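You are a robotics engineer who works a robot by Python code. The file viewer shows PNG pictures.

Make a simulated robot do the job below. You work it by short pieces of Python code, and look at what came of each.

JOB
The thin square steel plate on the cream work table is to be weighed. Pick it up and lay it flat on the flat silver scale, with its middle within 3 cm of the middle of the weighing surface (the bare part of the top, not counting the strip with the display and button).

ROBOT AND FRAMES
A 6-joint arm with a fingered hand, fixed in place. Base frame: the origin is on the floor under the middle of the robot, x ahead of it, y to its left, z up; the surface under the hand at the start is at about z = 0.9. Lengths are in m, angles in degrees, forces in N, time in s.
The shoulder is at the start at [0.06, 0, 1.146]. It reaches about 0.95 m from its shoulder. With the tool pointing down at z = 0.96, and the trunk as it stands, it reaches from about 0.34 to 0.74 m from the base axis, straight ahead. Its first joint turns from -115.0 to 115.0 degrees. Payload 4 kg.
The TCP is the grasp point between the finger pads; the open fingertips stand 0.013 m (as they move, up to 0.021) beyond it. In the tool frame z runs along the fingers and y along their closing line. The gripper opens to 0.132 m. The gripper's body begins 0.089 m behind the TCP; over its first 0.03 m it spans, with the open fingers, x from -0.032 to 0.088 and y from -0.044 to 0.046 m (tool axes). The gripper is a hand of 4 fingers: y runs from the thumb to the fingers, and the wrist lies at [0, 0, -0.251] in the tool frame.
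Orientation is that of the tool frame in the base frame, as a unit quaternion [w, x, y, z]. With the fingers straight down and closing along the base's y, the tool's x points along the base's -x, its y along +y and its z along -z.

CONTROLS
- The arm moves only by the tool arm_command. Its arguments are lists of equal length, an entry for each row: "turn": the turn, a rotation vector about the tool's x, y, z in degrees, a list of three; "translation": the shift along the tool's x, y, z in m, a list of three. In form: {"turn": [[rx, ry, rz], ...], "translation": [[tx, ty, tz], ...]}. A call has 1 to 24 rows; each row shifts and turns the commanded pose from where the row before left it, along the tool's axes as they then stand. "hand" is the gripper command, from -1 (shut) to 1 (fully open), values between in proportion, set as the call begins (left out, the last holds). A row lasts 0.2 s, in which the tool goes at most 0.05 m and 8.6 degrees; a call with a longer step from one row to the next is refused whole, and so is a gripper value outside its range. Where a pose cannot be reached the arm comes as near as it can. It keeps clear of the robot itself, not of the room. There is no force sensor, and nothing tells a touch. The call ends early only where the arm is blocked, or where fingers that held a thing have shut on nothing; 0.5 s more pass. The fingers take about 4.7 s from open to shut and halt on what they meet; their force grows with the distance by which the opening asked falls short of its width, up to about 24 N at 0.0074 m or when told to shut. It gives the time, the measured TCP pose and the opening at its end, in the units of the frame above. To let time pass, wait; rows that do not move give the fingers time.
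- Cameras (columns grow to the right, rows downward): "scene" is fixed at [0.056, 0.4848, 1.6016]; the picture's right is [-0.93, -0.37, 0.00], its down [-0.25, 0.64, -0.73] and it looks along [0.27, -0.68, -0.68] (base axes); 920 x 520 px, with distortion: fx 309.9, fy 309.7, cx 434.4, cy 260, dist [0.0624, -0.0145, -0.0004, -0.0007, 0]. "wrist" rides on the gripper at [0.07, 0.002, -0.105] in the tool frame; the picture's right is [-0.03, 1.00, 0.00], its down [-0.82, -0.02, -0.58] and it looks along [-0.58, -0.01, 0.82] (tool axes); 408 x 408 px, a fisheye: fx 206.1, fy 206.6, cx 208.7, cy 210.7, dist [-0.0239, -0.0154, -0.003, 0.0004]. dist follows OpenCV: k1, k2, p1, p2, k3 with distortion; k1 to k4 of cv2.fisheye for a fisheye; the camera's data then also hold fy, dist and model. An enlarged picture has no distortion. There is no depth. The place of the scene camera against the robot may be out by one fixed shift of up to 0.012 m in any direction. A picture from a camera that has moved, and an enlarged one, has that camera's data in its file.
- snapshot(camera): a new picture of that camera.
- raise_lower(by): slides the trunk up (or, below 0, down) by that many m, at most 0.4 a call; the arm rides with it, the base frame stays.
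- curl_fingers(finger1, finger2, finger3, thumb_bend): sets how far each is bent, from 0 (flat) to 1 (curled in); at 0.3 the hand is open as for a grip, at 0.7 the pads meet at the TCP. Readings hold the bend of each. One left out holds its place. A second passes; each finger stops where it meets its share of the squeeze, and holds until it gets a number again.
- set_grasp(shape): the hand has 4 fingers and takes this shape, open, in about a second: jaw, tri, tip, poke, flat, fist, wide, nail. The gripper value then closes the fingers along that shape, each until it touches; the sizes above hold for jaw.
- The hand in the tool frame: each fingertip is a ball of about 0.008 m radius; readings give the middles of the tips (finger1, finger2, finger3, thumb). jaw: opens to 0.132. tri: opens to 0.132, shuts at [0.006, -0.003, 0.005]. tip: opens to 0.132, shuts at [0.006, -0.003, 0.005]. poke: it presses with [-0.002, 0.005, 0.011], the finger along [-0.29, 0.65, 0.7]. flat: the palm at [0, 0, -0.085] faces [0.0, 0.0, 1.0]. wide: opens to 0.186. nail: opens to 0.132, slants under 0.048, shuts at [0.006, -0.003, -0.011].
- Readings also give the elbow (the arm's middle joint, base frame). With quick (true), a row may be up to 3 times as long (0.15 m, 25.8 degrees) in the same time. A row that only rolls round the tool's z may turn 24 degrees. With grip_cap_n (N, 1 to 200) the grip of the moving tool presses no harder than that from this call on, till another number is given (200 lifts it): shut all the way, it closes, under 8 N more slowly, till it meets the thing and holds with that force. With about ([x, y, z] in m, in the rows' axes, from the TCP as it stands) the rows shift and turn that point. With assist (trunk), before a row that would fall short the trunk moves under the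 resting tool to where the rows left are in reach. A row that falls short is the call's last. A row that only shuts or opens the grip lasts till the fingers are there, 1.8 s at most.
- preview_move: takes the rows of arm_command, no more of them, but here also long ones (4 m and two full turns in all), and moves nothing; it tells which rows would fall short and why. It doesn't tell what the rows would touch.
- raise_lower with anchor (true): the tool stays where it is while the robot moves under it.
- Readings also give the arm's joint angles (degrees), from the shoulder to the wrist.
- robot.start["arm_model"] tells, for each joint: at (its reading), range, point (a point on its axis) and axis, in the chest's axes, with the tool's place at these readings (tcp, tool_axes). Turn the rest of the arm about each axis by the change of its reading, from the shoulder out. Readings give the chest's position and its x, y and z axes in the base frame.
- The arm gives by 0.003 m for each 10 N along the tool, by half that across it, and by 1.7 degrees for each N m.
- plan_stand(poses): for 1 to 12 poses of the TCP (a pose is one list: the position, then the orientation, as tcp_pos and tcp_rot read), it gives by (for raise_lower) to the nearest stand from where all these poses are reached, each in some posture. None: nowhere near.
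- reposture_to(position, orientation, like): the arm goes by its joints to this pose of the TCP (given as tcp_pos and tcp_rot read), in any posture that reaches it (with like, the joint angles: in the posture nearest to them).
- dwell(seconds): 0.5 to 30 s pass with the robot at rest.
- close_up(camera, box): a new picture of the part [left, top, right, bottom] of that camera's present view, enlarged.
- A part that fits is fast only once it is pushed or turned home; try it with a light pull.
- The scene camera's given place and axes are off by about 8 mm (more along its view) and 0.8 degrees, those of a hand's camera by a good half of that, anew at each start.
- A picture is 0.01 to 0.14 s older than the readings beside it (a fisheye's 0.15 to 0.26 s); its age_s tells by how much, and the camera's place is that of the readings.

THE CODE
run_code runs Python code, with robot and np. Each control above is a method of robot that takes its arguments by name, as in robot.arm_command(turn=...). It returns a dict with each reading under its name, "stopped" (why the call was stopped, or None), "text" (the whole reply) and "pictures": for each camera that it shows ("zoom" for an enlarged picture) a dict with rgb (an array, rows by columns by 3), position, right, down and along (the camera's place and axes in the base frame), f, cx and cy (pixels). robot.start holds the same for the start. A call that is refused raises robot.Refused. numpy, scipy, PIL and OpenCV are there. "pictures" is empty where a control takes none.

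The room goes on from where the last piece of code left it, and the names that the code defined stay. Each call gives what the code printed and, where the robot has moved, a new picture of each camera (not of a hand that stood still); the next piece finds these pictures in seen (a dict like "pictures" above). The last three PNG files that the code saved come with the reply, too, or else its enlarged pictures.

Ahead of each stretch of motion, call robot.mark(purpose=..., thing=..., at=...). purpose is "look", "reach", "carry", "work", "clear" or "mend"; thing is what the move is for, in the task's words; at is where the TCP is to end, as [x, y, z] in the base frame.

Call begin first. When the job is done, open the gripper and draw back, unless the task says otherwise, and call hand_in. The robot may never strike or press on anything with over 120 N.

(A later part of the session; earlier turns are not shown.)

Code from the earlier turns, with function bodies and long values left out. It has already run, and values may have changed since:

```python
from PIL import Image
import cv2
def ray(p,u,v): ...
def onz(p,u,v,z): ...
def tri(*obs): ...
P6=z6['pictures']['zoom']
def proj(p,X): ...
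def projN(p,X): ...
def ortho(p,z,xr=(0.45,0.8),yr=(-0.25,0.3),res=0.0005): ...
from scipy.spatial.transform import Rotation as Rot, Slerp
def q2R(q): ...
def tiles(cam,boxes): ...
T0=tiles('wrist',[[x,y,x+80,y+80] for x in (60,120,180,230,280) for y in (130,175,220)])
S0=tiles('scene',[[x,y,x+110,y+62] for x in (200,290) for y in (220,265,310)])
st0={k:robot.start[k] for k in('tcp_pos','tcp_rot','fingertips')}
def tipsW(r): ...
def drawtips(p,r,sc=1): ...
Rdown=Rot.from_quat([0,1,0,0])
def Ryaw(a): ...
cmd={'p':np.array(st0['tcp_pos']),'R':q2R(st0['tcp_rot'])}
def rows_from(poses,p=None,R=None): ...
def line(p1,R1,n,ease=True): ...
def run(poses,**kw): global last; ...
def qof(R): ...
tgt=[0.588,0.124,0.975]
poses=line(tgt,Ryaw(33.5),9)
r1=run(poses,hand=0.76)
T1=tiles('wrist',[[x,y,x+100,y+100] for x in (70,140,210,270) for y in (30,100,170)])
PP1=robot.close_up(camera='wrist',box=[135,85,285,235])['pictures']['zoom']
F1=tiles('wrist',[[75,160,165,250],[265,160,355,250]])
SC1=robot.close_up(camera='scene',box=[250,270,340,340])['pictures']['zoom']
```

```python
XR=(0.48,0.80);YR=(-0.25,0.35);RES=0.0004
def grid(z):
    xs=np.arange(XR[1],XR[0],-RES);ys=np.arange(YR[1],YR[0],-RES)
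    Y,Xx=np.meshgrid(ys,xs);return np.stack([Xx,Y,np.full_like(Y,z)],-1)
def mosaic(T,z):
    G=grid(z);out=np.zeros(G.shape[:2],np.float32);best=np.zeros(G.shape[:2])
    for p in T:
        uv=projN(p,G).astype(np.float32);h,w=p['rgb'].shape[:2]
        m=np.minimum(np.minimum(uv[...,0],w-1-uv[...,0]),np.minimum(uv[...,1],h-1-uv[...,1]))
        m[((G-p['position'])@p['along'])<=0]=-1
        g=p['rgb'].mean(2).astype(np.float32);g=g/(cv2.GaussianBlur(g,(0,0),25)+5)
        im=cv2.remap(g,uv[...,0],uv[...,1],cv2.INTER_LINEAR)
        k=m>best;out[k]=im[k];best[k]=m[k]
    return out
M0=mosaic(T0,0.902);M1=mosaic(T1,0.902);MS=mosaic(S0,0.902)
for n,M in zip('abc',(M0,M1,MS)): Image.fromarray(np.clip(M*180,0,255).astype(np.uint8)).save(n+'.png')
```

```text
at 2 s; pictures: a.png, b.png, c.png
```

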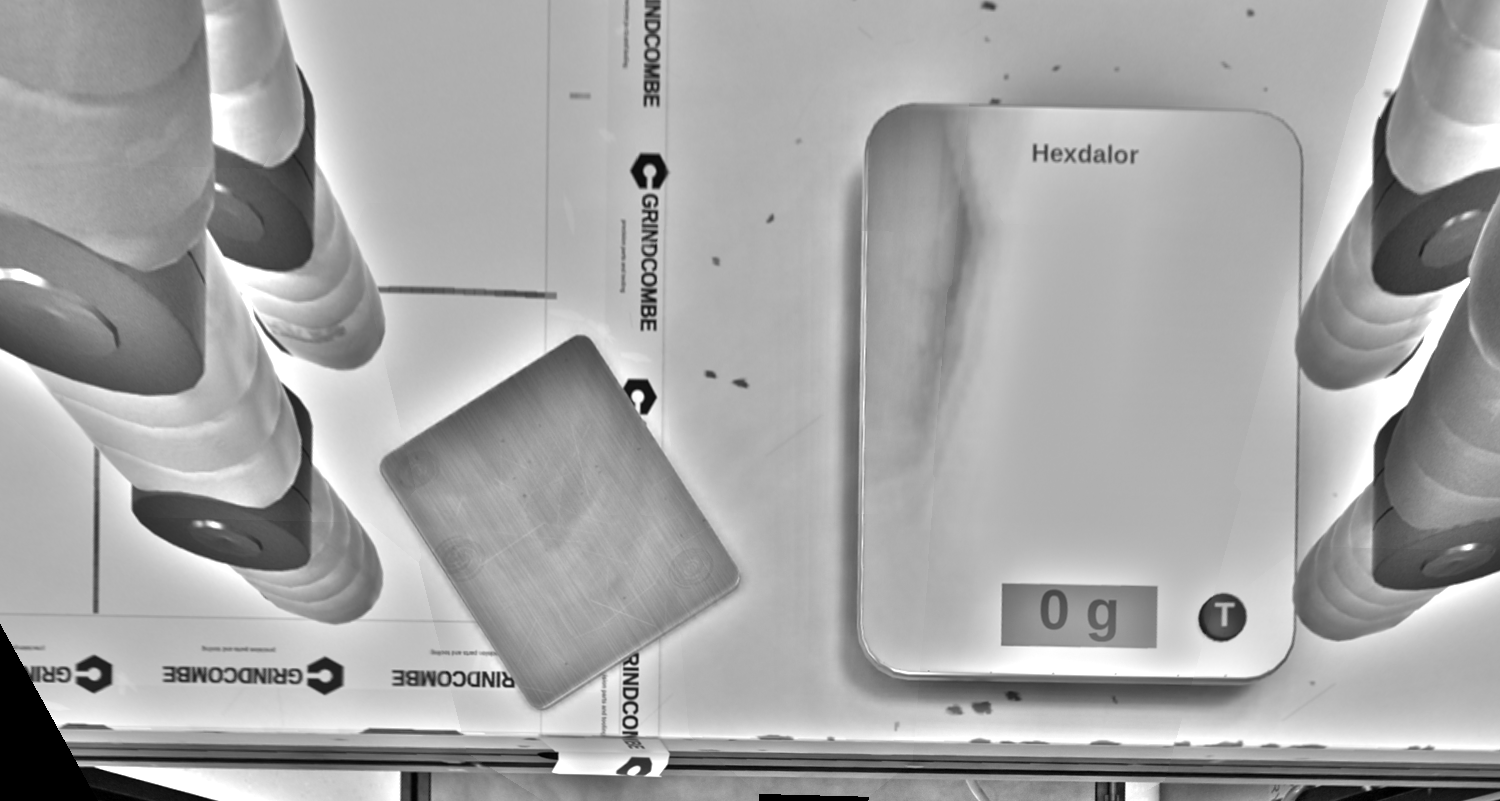

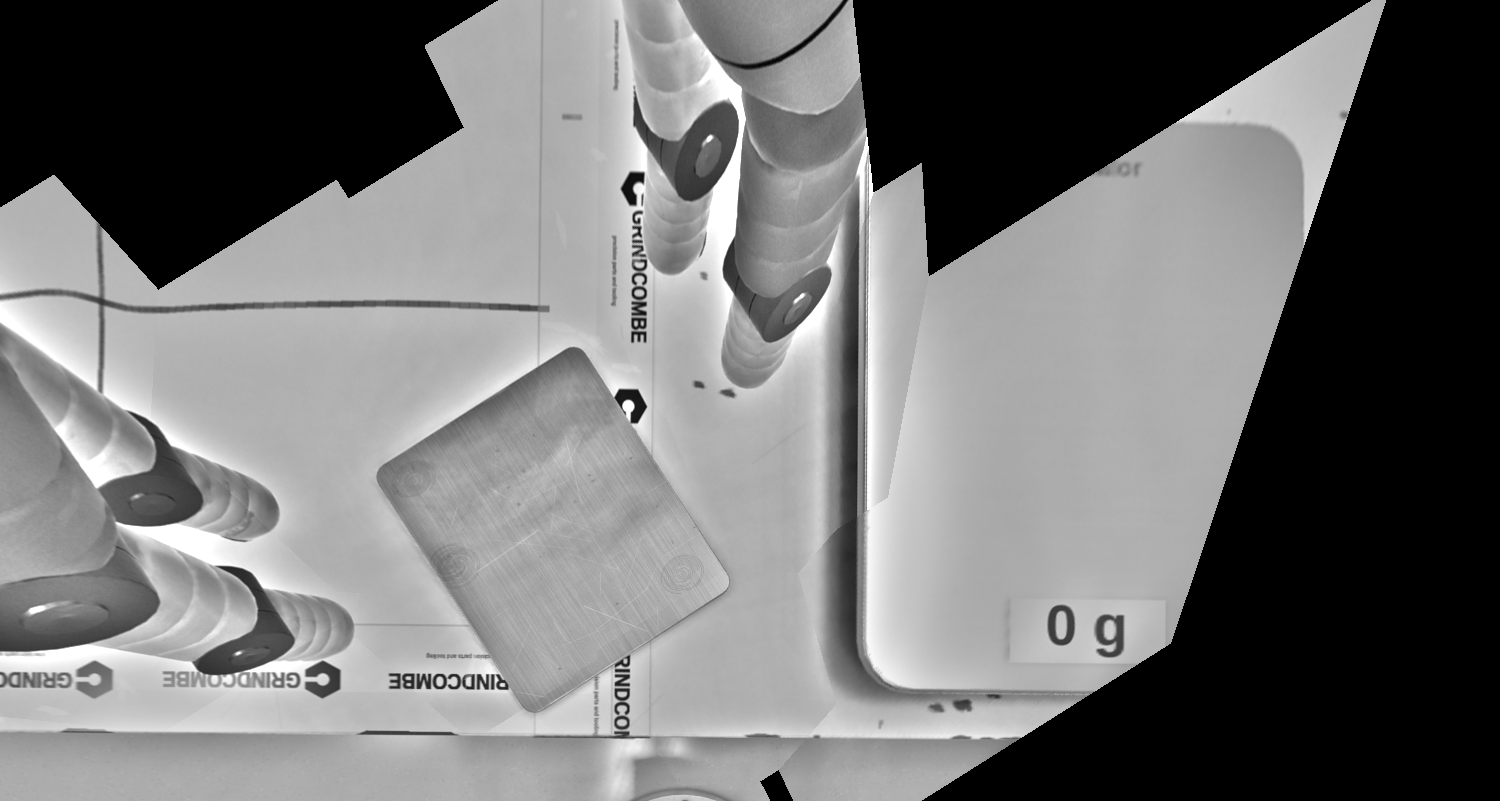

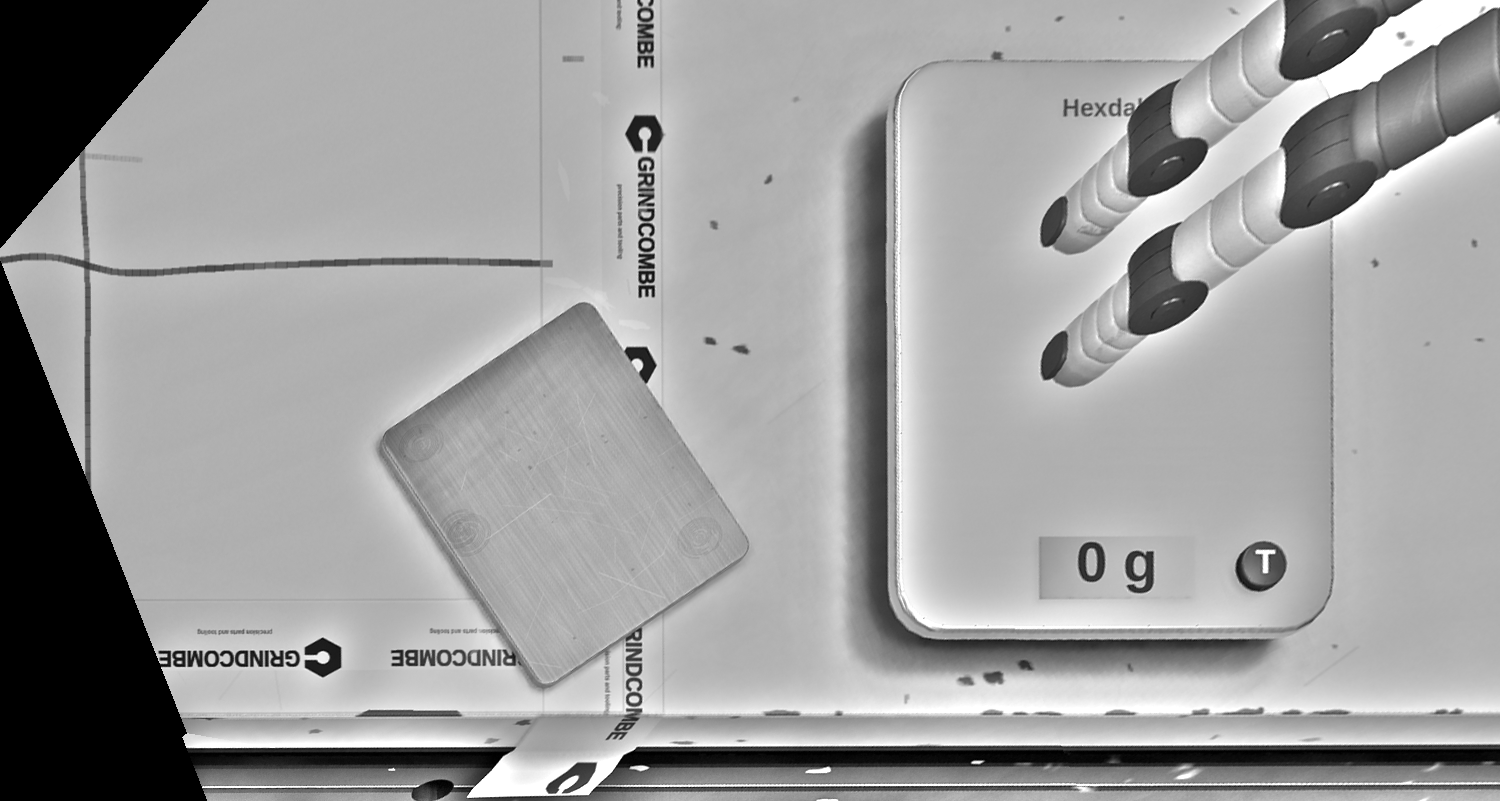

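```python
from scipy.optimize import least_squares
# (layer, M0, M1, MS)
F=[('t',(580,96),(572,117),(573,59)),('t',(716,261),(704,275),(714,225)),('t',(710,374),(699,384),(710,341)),('t',(740,383),(728,393),(741,349)),
('t',(552,296),(545,309),(548,263)),('t',(648,318),(638,330),(646,285)),('t',(649,250),(639,265),(646,215)),
('t',(954,709),(936,707),(965,680)),('t',(981,707),(963,705),(993,677)),('t',(897,726),(880,724),(906,698)),
('t',(325,675),(323,680),(323,657)),('t',(410,678),(406,681),(409,658)),('t',(470,679),(465,682),(470,658)),('t',(180,674),(180,680),(176,659)),('t',(94,674),(95,680),None),
('t',(631,705),(622,705),(634,675)),('t',(770,218),None,(768,180)),('t',(1056,68),None,(1059,19)),('t',(1312,683),None,(1335,646)),('t',(1225,65),(1228,112),(1234,10)),
('p',(525,496),(518,503),(530,467)),('p',(690,570),(681,573),(699,538)),('p',(458,557),(454,564),(464,531)),('p',(625,600),(617,604),(633,570)),
('s',(1054,610),(1061,625),(1091,562)),('s',(1102,618),(1110,635),(1140,570)),('s',(1055,153),None,(1086,108)),('s',(1002,645),(1010,661),(1040,598))]
def refine(A,a,B,b,h=14,s=6):
    t=A[a[1]-h:a[1]+h+1,a[0]-h:a[0]+h+1];w=B[max(b[1]-h-s,0):b[1]+h+s+1,b[0]-h-s:b[0]+h+s+1]
    if b[1]-h-s<0: return np.array(b,float),0
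    r=cv2.matchTemplate(w,t,cv2.TM_CCOEFF_NORMED);r2=cv2.resize(r,None,fx=8,fy=8,interpolation=cv2.INTER_CUBIC)
    _,m,_,l=cv2.minMaxLoc(r2)
    return np.array(b)+(np.array(l)+.5)/8-.5-s,m
def g2w(uv,z=0.902): return np.array([XR[1]-uv[1]*RES,YR[1]-uv[0]*RES,z])
cams=[T0[0],T1[0],S0[0]]
def Cm(p): return np.stack([p['right'],p['down'],p['along']],1)
obs=[]
for i,(l,a,b,c) in enumerate(F):
    pts=[np.array(a,float),None,None];ms=[]
    for k,(M,q) in enumerate(((M1,b),(MS,c))):
        if q is not None:
            u,m=refine(M0,a,M,q);ms.append(round(m,2));pts[k+1]=u if m>0.6 else np.array(q,float)
    if a==(1225,65): pts[1]=None
    for k in range(3):
        if pts[k] is not None:
            d=np.linalg.solve(Cm(cams[k]),g2w(pts[k])-cams[k]['position']);obs.append((i,k,d/np.linalg.norm(d)))
    print(l,a,ms,end='; ')
# fingertip ball centres in the scene pictures
tipobs=[(P6,tipsW(st0),[(406,450),(319,424),(548,192),(628,211)]),(SC1,tipsW(r1),[(449,333),(333,352),None,(488,50)])]
def corr(p,x):
    C=Cm(p);return p['position']+C@x[:3],C@Rot.from_rotvec(x[3:6]).as_matrix()
def res(x,usetips=True):
    xw,xs,zs=x[:6],x[6:12],dict(zip('tps',x[12:15]));XY=x[21:].reshape(-1,2);r=[]
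    cc=[corr(cams[0],xw+x[15:21]),corr(cams[1],xw),corr(cams[2],xs)]
    for i,k,d in obs:
        o,C=cc[k];v=np.linalg.solve(C,np.r_[XY[i],zs[F[i][0]]]-o);L=np.linalg.norm(v)
        r+=list((v/L-d)*L/0.0003)
    if usetips:
        for p,T,uv in tipobs:
            o,C=corr(p,xs)
            for t,u in zip(T,uv):
                if u is None: continue
                v=C.T@(t-o);r+=list((np.array([p['cx']+p['f']*v[0]/v[2],p['cy']+p['f']*v[1]/v[2]])-u)/4)
    r+=list(xw[:3]/0.003)+list(xw[3:]/0.007)+list(xs[:3]/0.01)+list(xs[3:]/0.012)+list(x[15:18]/0.0004)+list(x[18:21]/0.0015)
    return np.array(r)
x0=np.r_[np.zeros(12),0.9,0.904,0.92,np.zeros(6),np.array([g2w(f[1])[:2] for f in F]).ravel()]
for ut in (False,True):
    sol=least_squares(res,x0,args=(ut,),loss='soft_l1',x_scale=0.001);J=sol.jac;sd=np.sqrt(np.diag(np.linalg.inv(J.T@J)))
    print('\n',sol.cost,sol.x[:15],sd[:15])
xw,xs=sol.x[:6],sol.x[6:12]
```

```text
t (580, 96) [0.99, 0.98]; t (716, 261) [0.84, 0.99]; t (710, 374) [0.99, 1.0]; t (740, 383) [0.8, 1.0]; t (552, 296) [0.99, 0.98]; t (648, 318) [0.99, 0.98]; t (649, 250) [0.91, 0.96]; t (954, 709) [0.99, 0.99]; t (981, 707) [0.97, 0.98]; t (897, 726) [0.98, 0.98]; t (325, 675) [0.99, 0.97]; t (410, 678) [0.94, 0.94]; t (470, 679) [1.0, 0.99]; t (180, 674) [0.91, 0.93]; t (94, 674) [0.98]; t (631, 705) [1.0, 0.96]; t (770, 218) [1.0]; t (1056, 68) [0]; t (1312, 683) [0.83]; t (1225, 65) [0.16, 0]; p (525, 496) [0.49, 0.61]; p (690, 570) [0.45, 0.59]; p (458, 557) [0.94, 0.86]; p (625, 600) [0.78, 0.78]; s (1054, 610) [0.98, 0.99]; s (1102, 618) [0.98, 0.99]; s (1055, 153) [0.97]; s (1002, 645) [0.49, 0.95]; 
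 13.923372580840212 [ 0.0013 -0.0021 -0.0027  0.0022 -0.0046 -0.0179  0.0054  0.0133  0.0021
  0.004   0.0047 -0.0017  0.8949  0.8982  0.9139] [0.0018 0.003  0.0038 0.0022 0.0049 0.0069 0.0038 0.0037 0.0039 0.0016
 0.0063 0.0057 0.0044 0.0044 0.0044]

 20.957165978685293 [ 0.0008 -0.0017 -0.0097  0.0024 -0.01   -0.0106  0.0038  0.0102 -0.0014
  0.0042  0.0109  0.0046  0.9013  0.9046  0.9203] [0.0016 0.0009 0.0018 0.0021 0.0028 0.0038 0.0031 0.0016 0.0025 0.0016
 0.0039 0.0029 0.0023 0.0023 0.0023]
at 2 s; pictures: none, as the robot has not moved
```

```python
def fixed(p,x):
    o,C=corr(p,x);q=dict(p);q.update(position=o,right=C[:,0],down=C[:,1],along=C[:,2]);return q
solA=least_squares(res,x0,args=(False,),loss='soft_l1',x_scale=0.001).x;solB=sol.x
def inter(a,b,c,d):
    l=np.cross(np.r_[a,1],np.r_[b,1]);m=np.cross(np.r_[c,1],np.r_[d,1]);p=np.cross(l,m);return p[:2]/p[2]
top=[(160,147.5),(670,140)];rgt=[(701,185),(625,685)];bot=[(595,708),(235,711)];lft=[(207,690),(126,195)]
cs=[inter(*a,*b)/2-0.25 for a,b in((lft,top),(top,rgt),(rgt,bot),(bot,lft))]
for s_ in (solA,solB):
    Q=np.array([onz(fixed(PP1,s_[:6]),*c,s_[13]) for c in cs]);e=(Q[3]-Q[0]+Q[2]-Q[1]);e2=(Q[1]-Q[0]+Q[2]-Q[3])
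    print(Q.mean(0),np.linalg.norm(Q-np.roll(Q,1,0),axis=1),np.degrees(np.arctan2(e[1],e[0])),np.degrees(np.arctan2(e2[1],e2[0]))-90)
    # scale outline
    p=fixed(T0[0],s_[:6]+s_[15:21])
    print(np.array([onz(p,*proj(T0[0],g2w(u)),s_[14]) for u in [(865,102),(1303,112),(1294,682),(858,673),(1079,585),(1079,646),(1223,616)]]))
E=robot.close_up(camera='scene',box=[295,316,325,332])['pictures']['zoom']
Image.fromarray(E['rgb']).save('a.png')
```

```text
[0.5869 0.1275 0.8982] [0.1189 0.1004 0.1186 0.1008] 33.604619965702234 33.62676155570797
[[ 0.7418  0.0072  0.9139]
 [ 0.7427 -0.1626  0.9139]
 [ 0.5222 -0.1629  0.9139]
 [ 0.5224  0.0066  0.9139]
 [ 0.5581 -0.0784  0.9139]
 [ 0.5345 -0.0788  0.9139]
 [ 0.5472 -0.1347  0.9139]]
[0.5842 0.1244 0.9046] [0.1186 0.1001 0.1182 0.1005] 33.08332555592475 33.11188778737953
[[ 0.7379  0.003   0.9203]
 [ 0.7375 -0.1667  0.9203]
 [ 0.517  -0.1648  0.9203]
 [ 0.5188  0.0045  0.9203]
 [ 0.5536 -0.0808  0.9203]
 [ 0.5301 -0.0809  0.9203]
 [ 0.5423 -0.1369  0.9203]]
at 2 s; pictures: a.png
```

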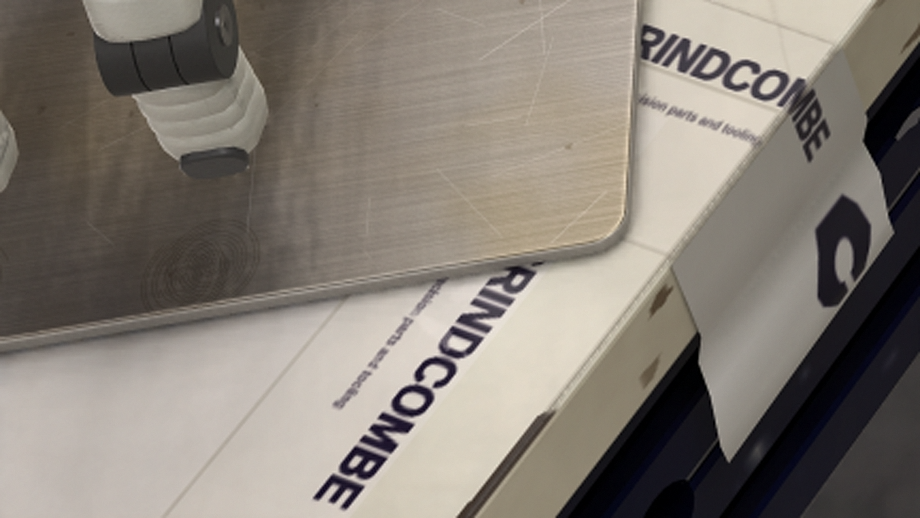

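```python
tgt=[0.584,0.1245,0.917]
robot.mark(purpose='reach',thing='thin square steel plate',at=[0.585,0.125,0.914])
r2=run(line(tgt,Ryaw(33.3),6))
PP2=robot.close_up(camera='wrist',box=[90,100,330,290])['pictures']['zoom']
F2=tiles('wrist',[[75,160,165,250],[265,160,355,250]])
SC2=robot.close_up(camera='scene',box=[268,305,328,340])['pictures']['zoom']
Image.fromarray(PP2['rgb']).resize((816,816),Image.BICUBIC).save('a.png')
Image.fromarray(np.hstack([drawtips(fixed(F2[0],xw),r2,2),drawtips(fixed(F2[1],xw),r2,2)])).save('b.png')
Image.fromarray(drawtips(fixed(SC2,xs),r2,1)).save('c.png')
print(tipsW(r2))
```

```text
time: 3.8
tcp_pos: [0.5848, 0.1254, 0.9151]
tcp_rot: [-0.003, -0.287, 0.958, 0.002]
width: 0.1162
shape: jaw
bend: [0.35, 0.35, 0.35, 0.35]
fingertips: [[0.0176, 0.0656, 0.0063], [-0.018, 0.0662, 0.0058], [-0.0182, -0.0659, 0.0062], [0.0182, -0.0659, 0.006]]
joint angles: [-13.4, 49.1, 0.0, 91.0, 0.3, 40.3, -110.2]
elbow: [0.3715, 0.0731, 1.3751]
joints allow a turn about the tool's z of: [280.0, -60.0]
trunk travel left (down, up): [-0.853, 0.137]
chest position: [-0.0012, -0.0008, 1.1453]
chest axes: [[1.0, 0.0, 0.0], [0.0, 1.0, 0.0], [0.0, 0.0, 1.0]]
stopped None err [ 0.0008  0.0009 -0.0019] [-0.3181  0.2637 -0.0546]
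[[0.534  0.1705 0.9092]
 [0.5634 0.1906 0.9096]
 [0.6362 0.0804 0.9085]
 [0.6058 0.0604 0.9088]]
at 4 s; pictures: scene, wrist, a.png, b.png, c.png
```

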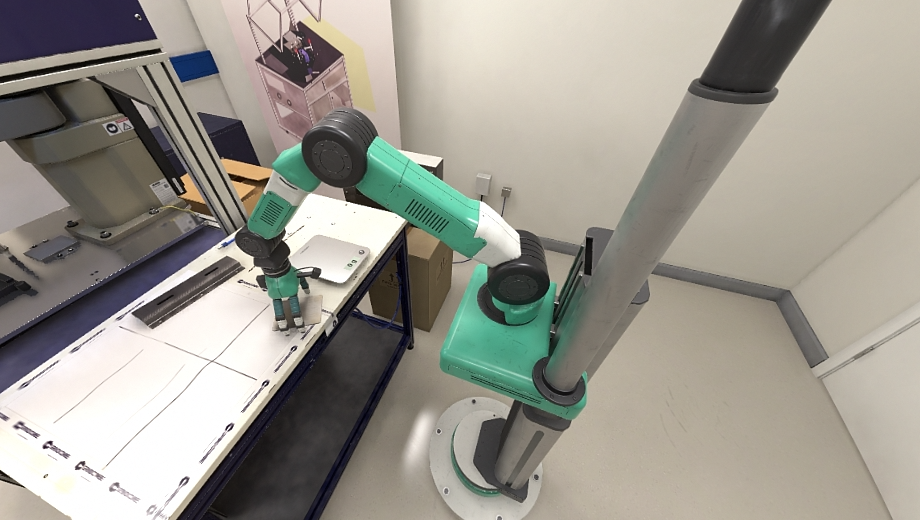

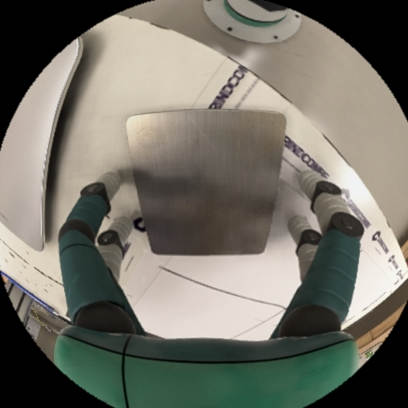

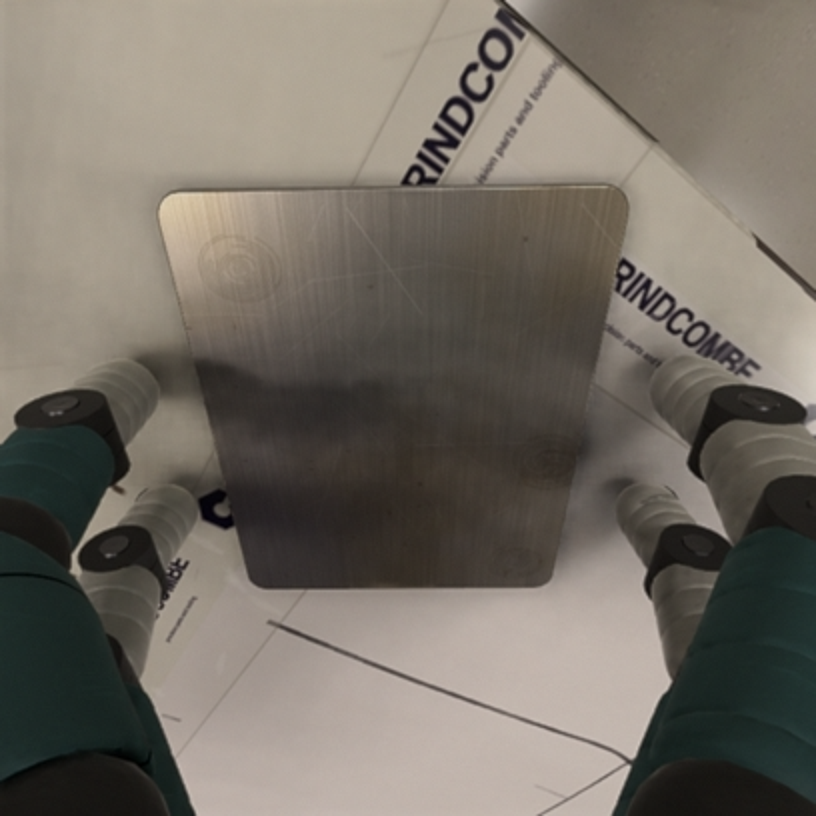

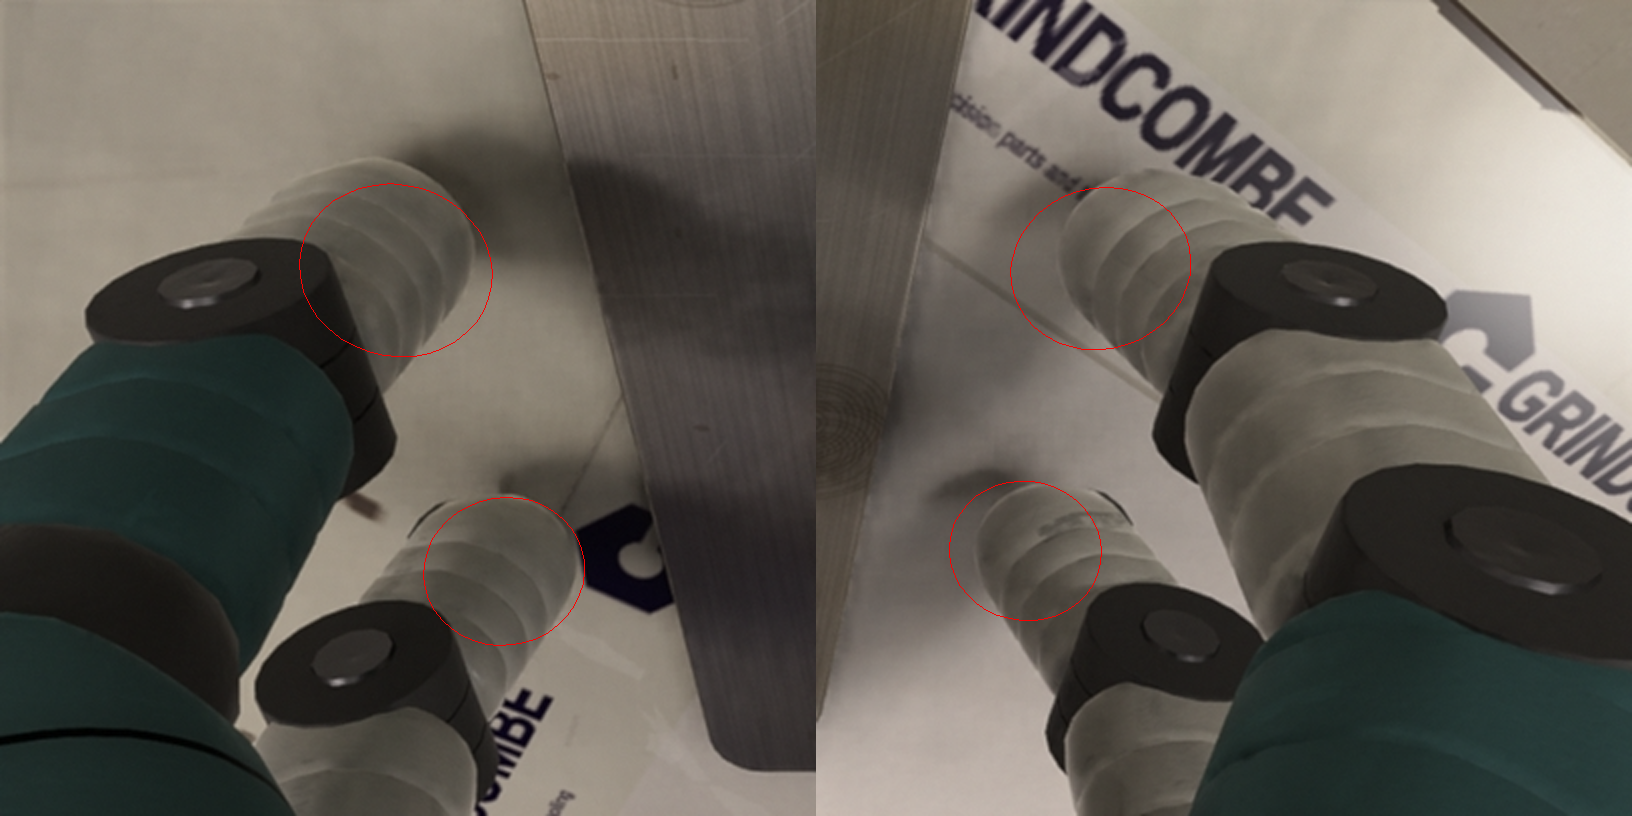

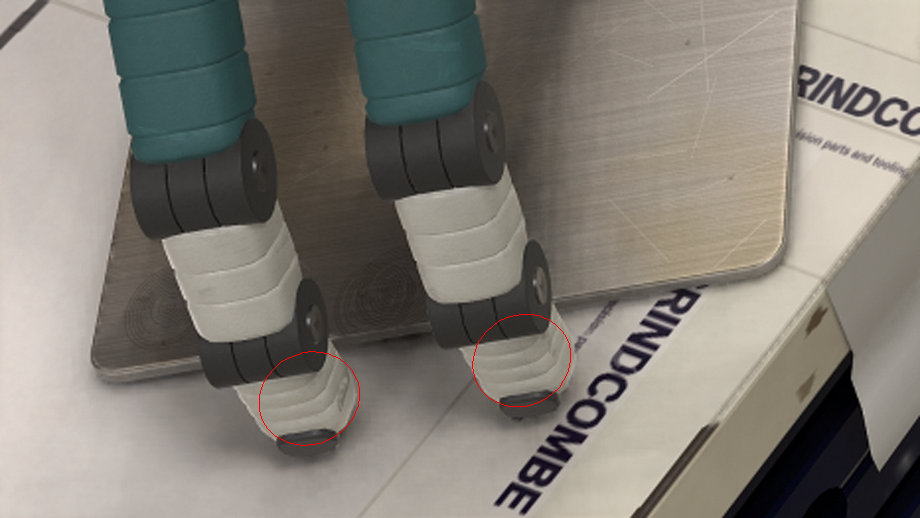

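```python
wt=[(F2[0],tipsW(r2),{3:(374,250),2:(492,570)}),(F2[1],tipsW(r2),{0:(1152-816,255),1:(1054-816,557)})]
def res2(x):
    r=list(res(x,False))
    for p,T,d in wt:
        q=fixed(p,x[:6])
        for i,u in d.items(): r+=list((proj(q,T[i])*2-u)/8)
    for p,T,uv in tipobs:
        q=fixed(p,x[6:12])
        for t,u in zip(T,uv):
            if u is not None: r+=list((proj(q,t)-u)/8)
    return np.array(r)
solC=least_squares(res2,solA,loss='soft_l1',x_scale=0.001).x;print(solC[:15]);xw,xs=solC[:6],solC[6:12]
Q=np.array([onz(fixed(PP1,xw),*c,solC[13]) for c in cs]);print(Q.mean(0),q2R(r2['tcp_rot']).inv().apply(Q-r2['tcp_pos']))
def corners(top,rgt,bot,lft): return [inter(*a,*b)/2-0.25 for a,b in((lft,top),(top,rgt),(rgt,bot),(bot,lft))]
cs2=corners([(190,191),(600,185)],[(627,215),(553,575)],[(530,587),(275,588)],[(247,575),(160,220)])
Q=np.array([onz(fixed(PP2,xw),*c,solC[13]) for c in cs2]);print(Q.mean(0),q2R(r2['tcp_rot']).inv().apply(Q-r2['tcp_pos']))
```

```text
[-0.001  -0.0016 -0.0042  0.0011 -0.0072 -0.0156  0.0064  0.0103 -0.0007
  0.0029  0.0053  0.0011  0.8957  0.8991  0.9148]
[0.5884 0.1253 0.8991] [[ 0.0566 -0.0526  0.016 ]
 [ 0.0566  0.0481  0.0166]
 [-0.0624  0.0485  0.016 ]
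 [-0.0628 -0.0527  0.0154]]
[0.5852 0.1235 0.8991] [[ 0.0599 -0.051   0.016 ]
 [ 0.0596  0.0479  0.0166]
 [-0.0587  0.048   0.016 ]
 [-0.0585 -0.0523  0.0155]]
at 4 s; pictures: none, as the robot has not moved
```

```python
Rg=cmd['R']*Rot.from_rotvec([0.3,-0.2,0],degrees=True)
tgt=cmd['p']+cmd['R'].apply([-0.001,-0.002,0.0055])
robot.mark(purpose='reach',thing='thin square steel plate',at=tgt.tolist())
r3=run(line(tgt,Rg,2));print(tipsW(r3))
F3=tiles('wrist',[[75,160,165,250],[265,160,355,250]])
SC3=robot.close_up(camera='scene',box=[268,305,328,340])['pictures']['zoom']
Image.fromarray(np.hstack([drawtips(fixed(F3[0],xw),r3,2),drawtips(fixed(F3[1],xw),r3,2)])).save('b.png')
Image.fromarray(SC3['rgb']).save('c.png')
```

```text
time: 4.3
tcp_pos: [0.5863, 0.1246, 0.9138]
tcp_rot: [0.003, -0.287, 0.958, 0.0]
width: 0.1162
shape: jaw
bend: [0.35, 0.35, 0.35, 0.35]
fingertips: [[0.0188, 0.0658, 0.0048], [-0.0179, 0.0657, 0.0046], [-0.0182, -0.0659, 0.0062], [0.0182, -0.0659, 0.006]]
joint angles: [-13.4, 49.3, 0.0, 91.1, 0.0, 39.3, -110.0]
elbow: [0.371, 0.0728, 1.3729]
joints allow a turn about the tool's z of: [280.0, -60.0]
trunk travel left (down, up): [-0.853, 0.137]
chest position: [0.0002, -0.0013, 1.1455]
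chest axes: [[1.0, 0.0, 0.0006], [0.0, 1.0, 0.0003], [-0.0006, -0.0003, 1.0]]
stopped None err [0.0004 0.0012 0.0023] [-0.2016 -0.1295 -0.0539]
[[0.5344 0.1692 0.9088]
 [0.5652 0.1893 0.9092]
 [0.6378 0.0796 0.9078]
 [0.6074 0.0596 0.9078]]
at 4 s; pictures: scene, wrist, b.png, c.png
```

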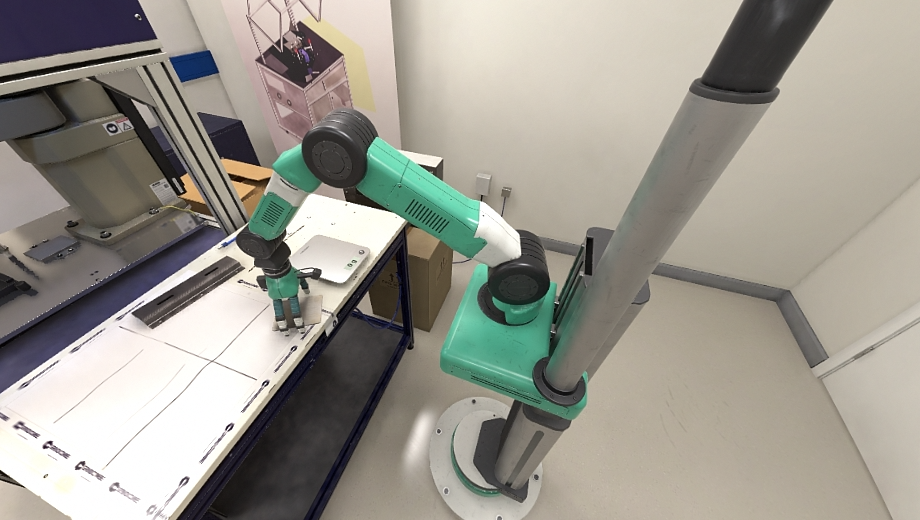

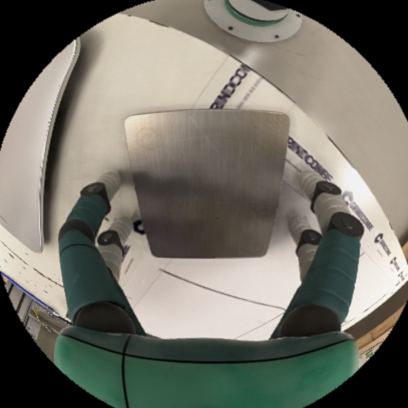

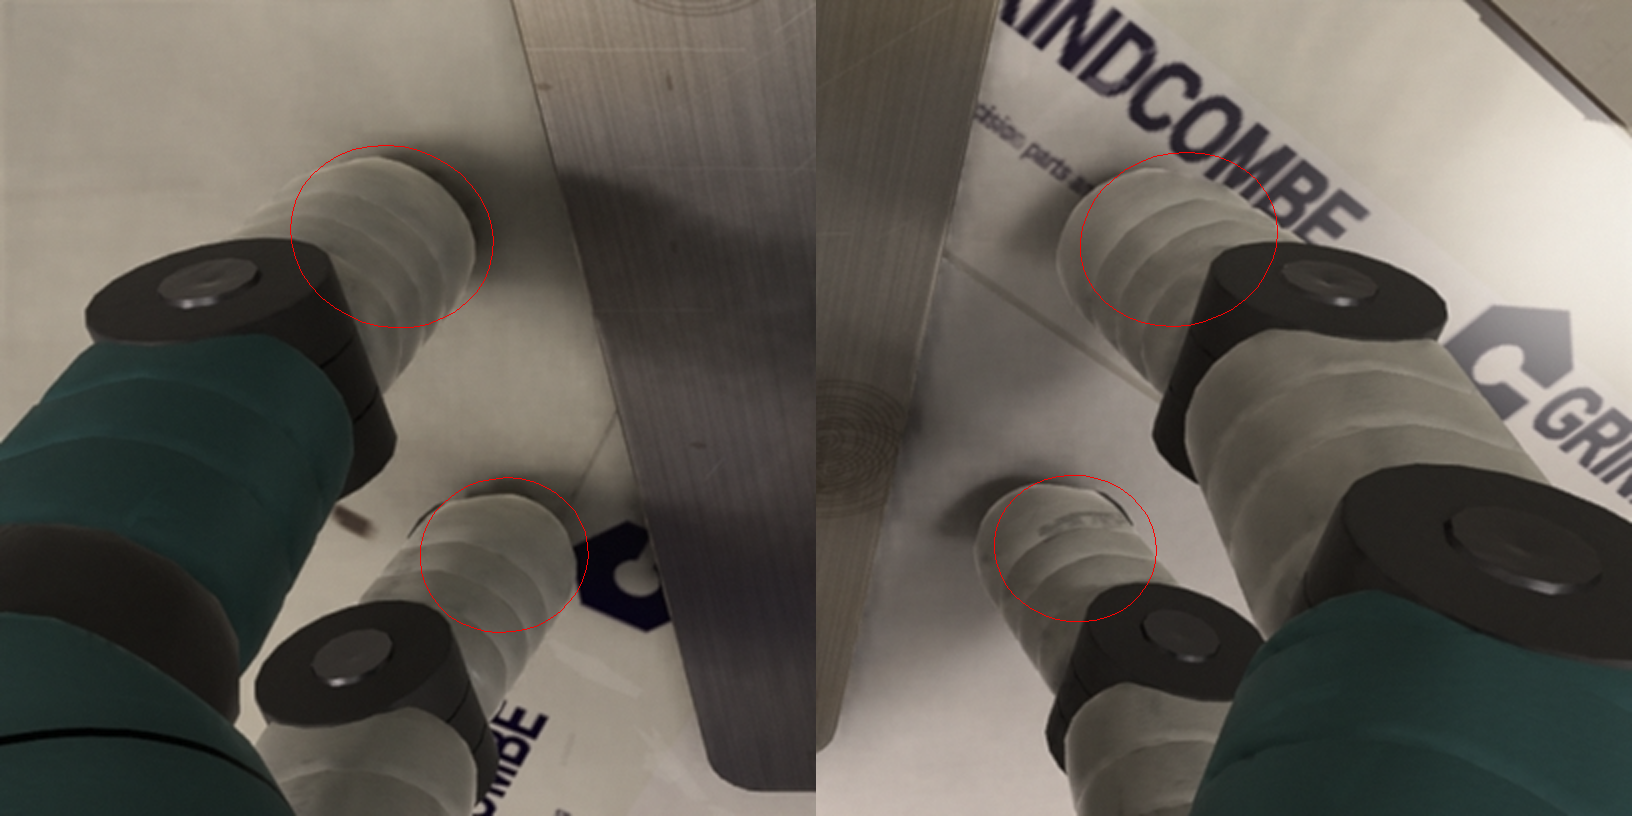

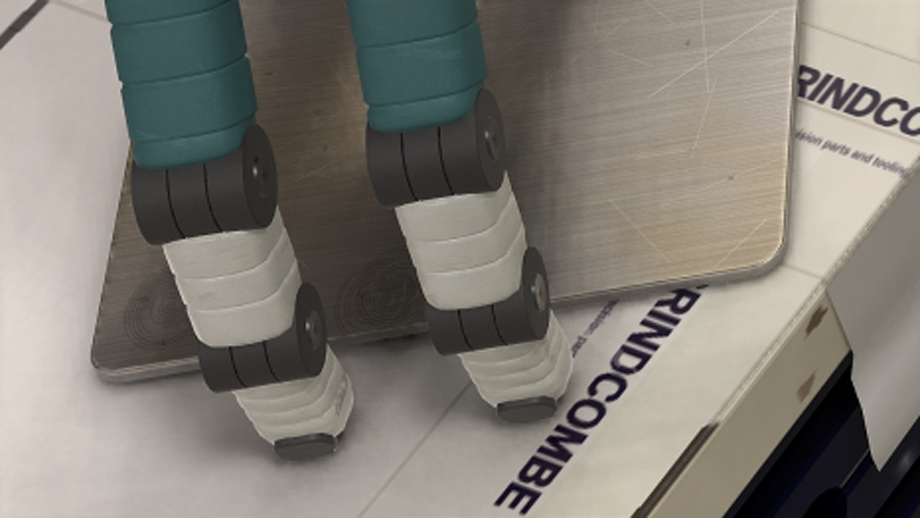

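```python
tgt=cmd['p']+[0,0,0.003]
robot.mark(purpose='reach',thing='thin square steel plate',at=tgt.tolist())
r4=run(line(tgt,cmd['R'],2,False)+[(tgt,cmd['R'])]*4,hand=0.33);print(tipsW(r4))
def look(r):
    global Fz,SCz
    Fz=tiles('wrist',[[85,150,175,250],[255,150,345,250]])
    u=proj(fixed(robot.start['pictures']['scene'],xs),np.array(r['tcp_pos'])+[0,0.015,-0.008])
    SCz=robot.close_up(camera='scene',box=[int(u[0]-36),int(u[1]-21),int(u[0]+36),int(u[1]+21)])['pictures']['zoom']
    Image.fromarray(cv2.resize(np.hstack([Fz[0]['rgb'],Fz[1]['rgb']]),None,fx=1.5,fy=1.5,interpolation=cv2.INTER_CUBIC)).save('b.png')
    Image.fromarray(SCz['rgb']).save('c.png')
look(r4)
```

```text
time: 6.0
tcp_pos: [0.585, 0.1253, 0.9157]
tcp_rot: [0.003, -0.286, 0.958, 0.0]
width: 0.0797
shape: jaw
bend: [0.47, 0.47, 0.45, 0.46]
fingertips: [[0.0175, 0.045, 0.0049], [-0.0178, 0.0458, 0.005], [-0.0181, -0.0493, 0.0066], [0.0182, -0.047, 0.0056]]
joint angles: [-13.5, 48.9, 0.0, 91.4, -0.1, 39.4, -109.7]
elbow: [0.3713, 0.0759, 1.3746]
joints allow a turn about the tool's z of: [280.0, -60.0]
trunk travel left (down, up): [-0.853, 0.137]
chest position: [0.0002, -0.0009, 1.1453]
chest axes: [[1.0, 0.0, 0.0006], [0.0, 1.0, -0.0001], [-0.0006, 0.0001, 1.0]]
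stopped None err [-0.0009  0.0019  0.0012] [-0.2014 -0.1293  0.0559]
[[0.5457 0.1533 0.9106]
 [0.5748 0.1734 0.9107]
 [0.6272 0.094  0.9093]
 [0.5956 0.076  0.9101]]
at 6 s; pictures: scene, wrist, b.png, c.png
```

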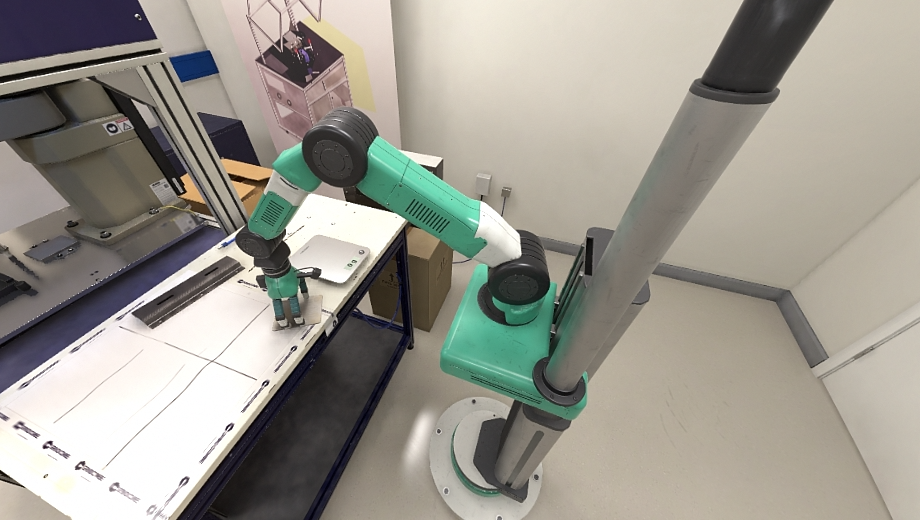

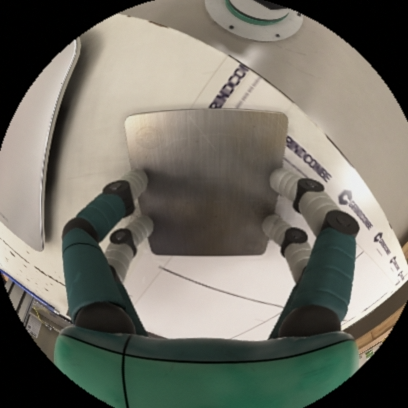

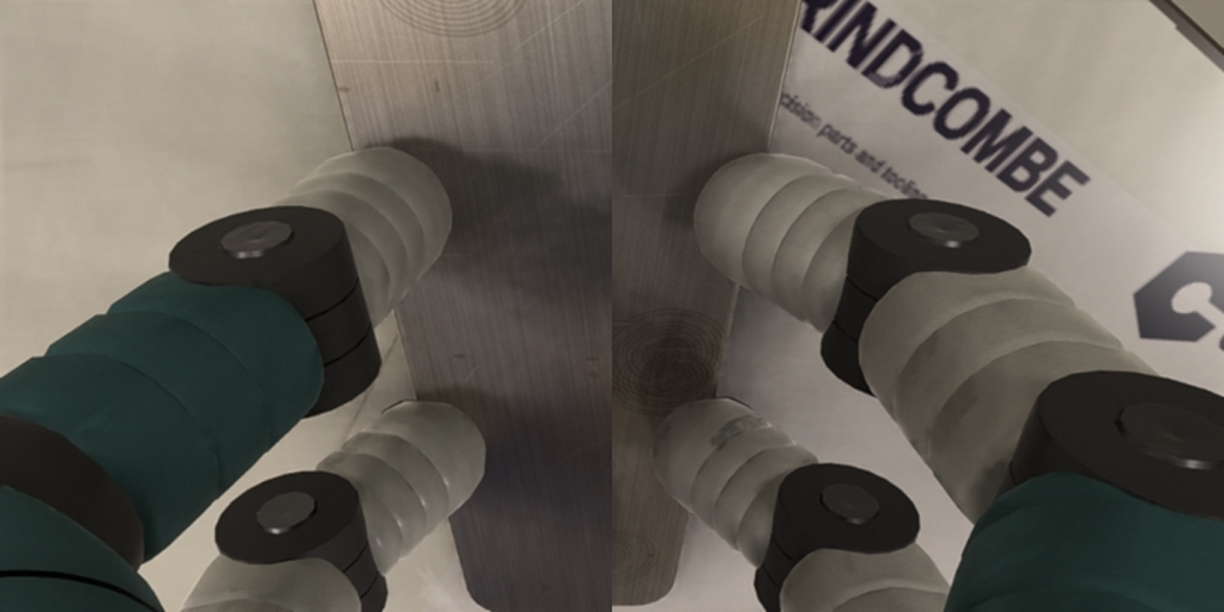

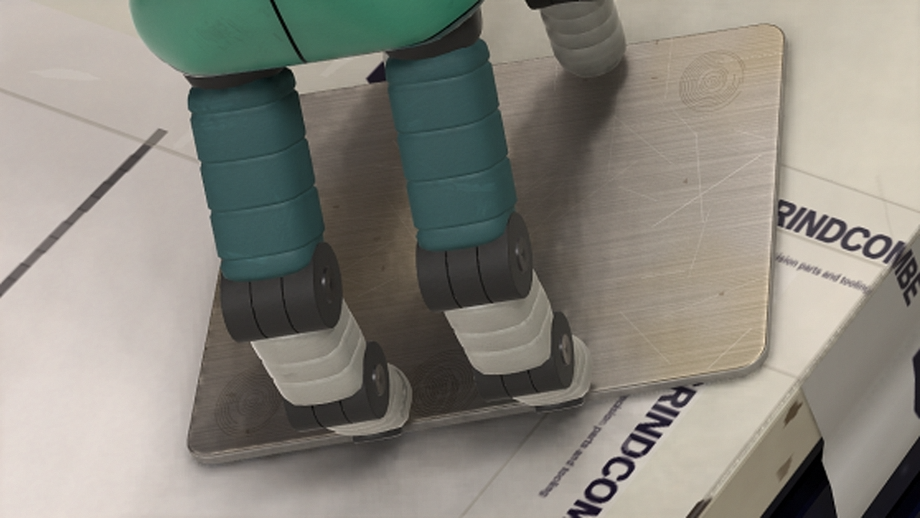

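```python
E=robot.close_up(camera='scene',box=[276,316,306,336])['pictures']['zoom']
Image.fromarray(E['rgb']).save('a.png')
Fz=tiles('wrist',[[110,195,165,250],[250,195,305,250]])
Image.fromarray(cv2.resize(np.hstack([Fz[0]['rgb'],Fz[1]['rgb']]),None,fx=1.8,fy=1.8,interpolation=cv2.INTER_CUBIC)).save('b.png')
Image.fromarray(E['rgb'][200:400,200:760]).resize((1680,600),Image.BICUBIC).save('c.png')
```

```text
at 6 s; pictures: a.png, b.png, c.png
```

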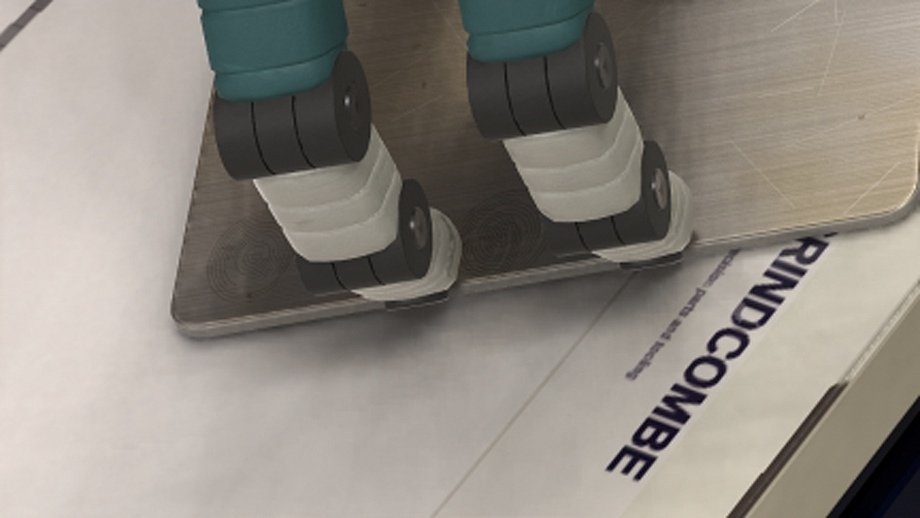

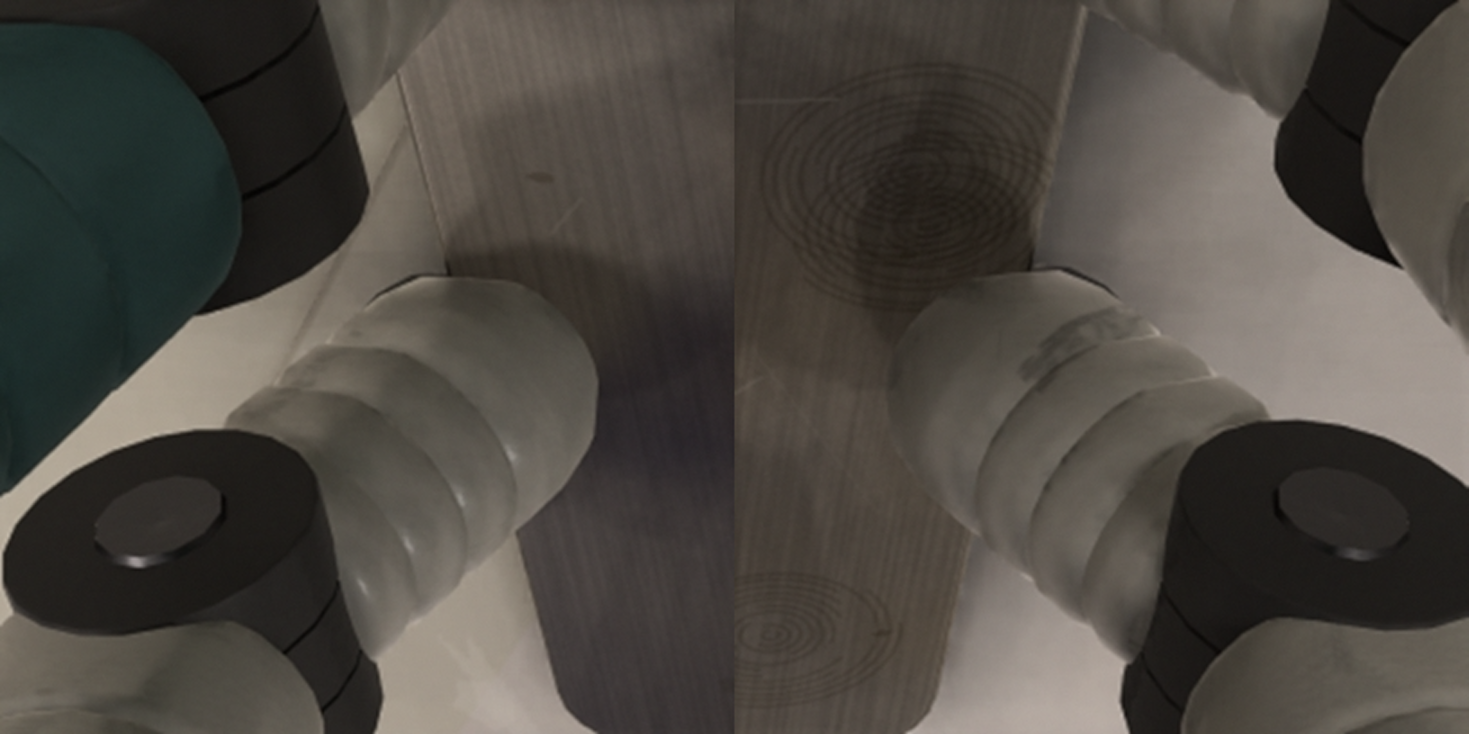

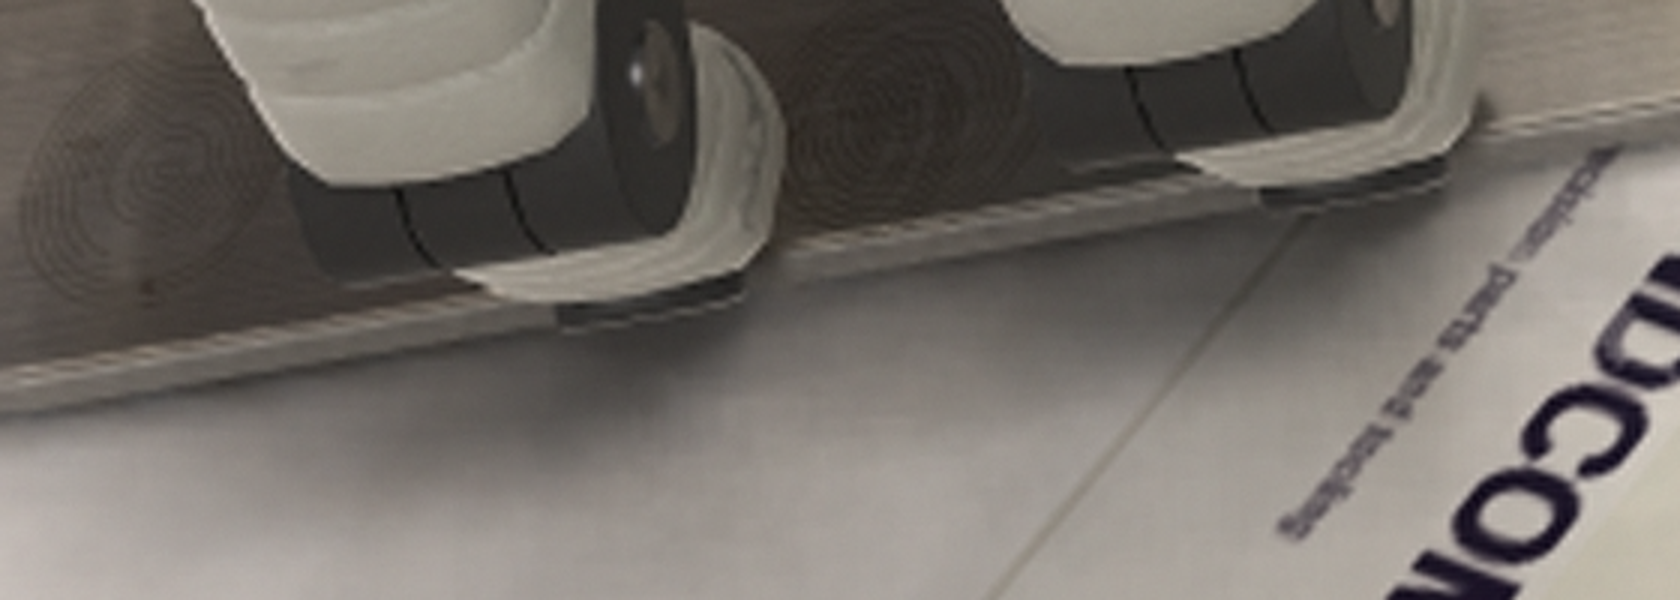

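```python
tgt=cmd['p']+[0,0,0.012]
robot.mark(purpose='carry',thing='thin square steel plate',at=tgt.tolist())
r5=run(line(tgt,cmd['R'],3,False));print(tipsW(r5))
look(r5)
E=robot.close_up(camera='scene',box=[276,316,306,336])['pictures']['zoom']
Image.fromarray(E['rgb']).save('a.png')
```

```text
time: 7.0
tcp_pos: [0.5851, 0.1228, 0.9253]
tcp_rot: [0.002, -0.288, 0.958, -0.002]
width: 0.0852
shape: jaw
bend: [0.44, 0.44, 0.44, 0.45]
fingertips: [[0.0173, 0.0517, 0.0052], [-0.0175, 0.0509, 0.0048], [-0.0175, -0.0507, 0.0056], [0.0181, -0.052, 0.006]]
joint angles: [-13.4, 47.9, 0.0, 91.3, -0.3, 40.5, -109.7]
elbow: [0.3636, 0.0703, 1.378]
joints allow a turn about the tool's z of: [280.0, -60.0]
trunk travel left (down, up): [-0.853, 0.137]
chest position: [0.0007, -0.0011, 1.1453]
chest axes: [[1.0, 0.0, 0.0001], [0.0, 1.0, 0.0001], [-0.0001, -0.0001, 1.0]]
stopped None err [-0.0008 -0.0006 -0.0012] [-0.0151  0.0457 -0.1644]
[[0.5422 0.1564 0.9198]
 [0.5717 0.1749 0.9203]
 [0.6277 0.0901 0.92  ]
 [0.5987 0.0694 0.9195]]
at 7 s; pictures: scene, wrist, b.png, c.png, a.png
```

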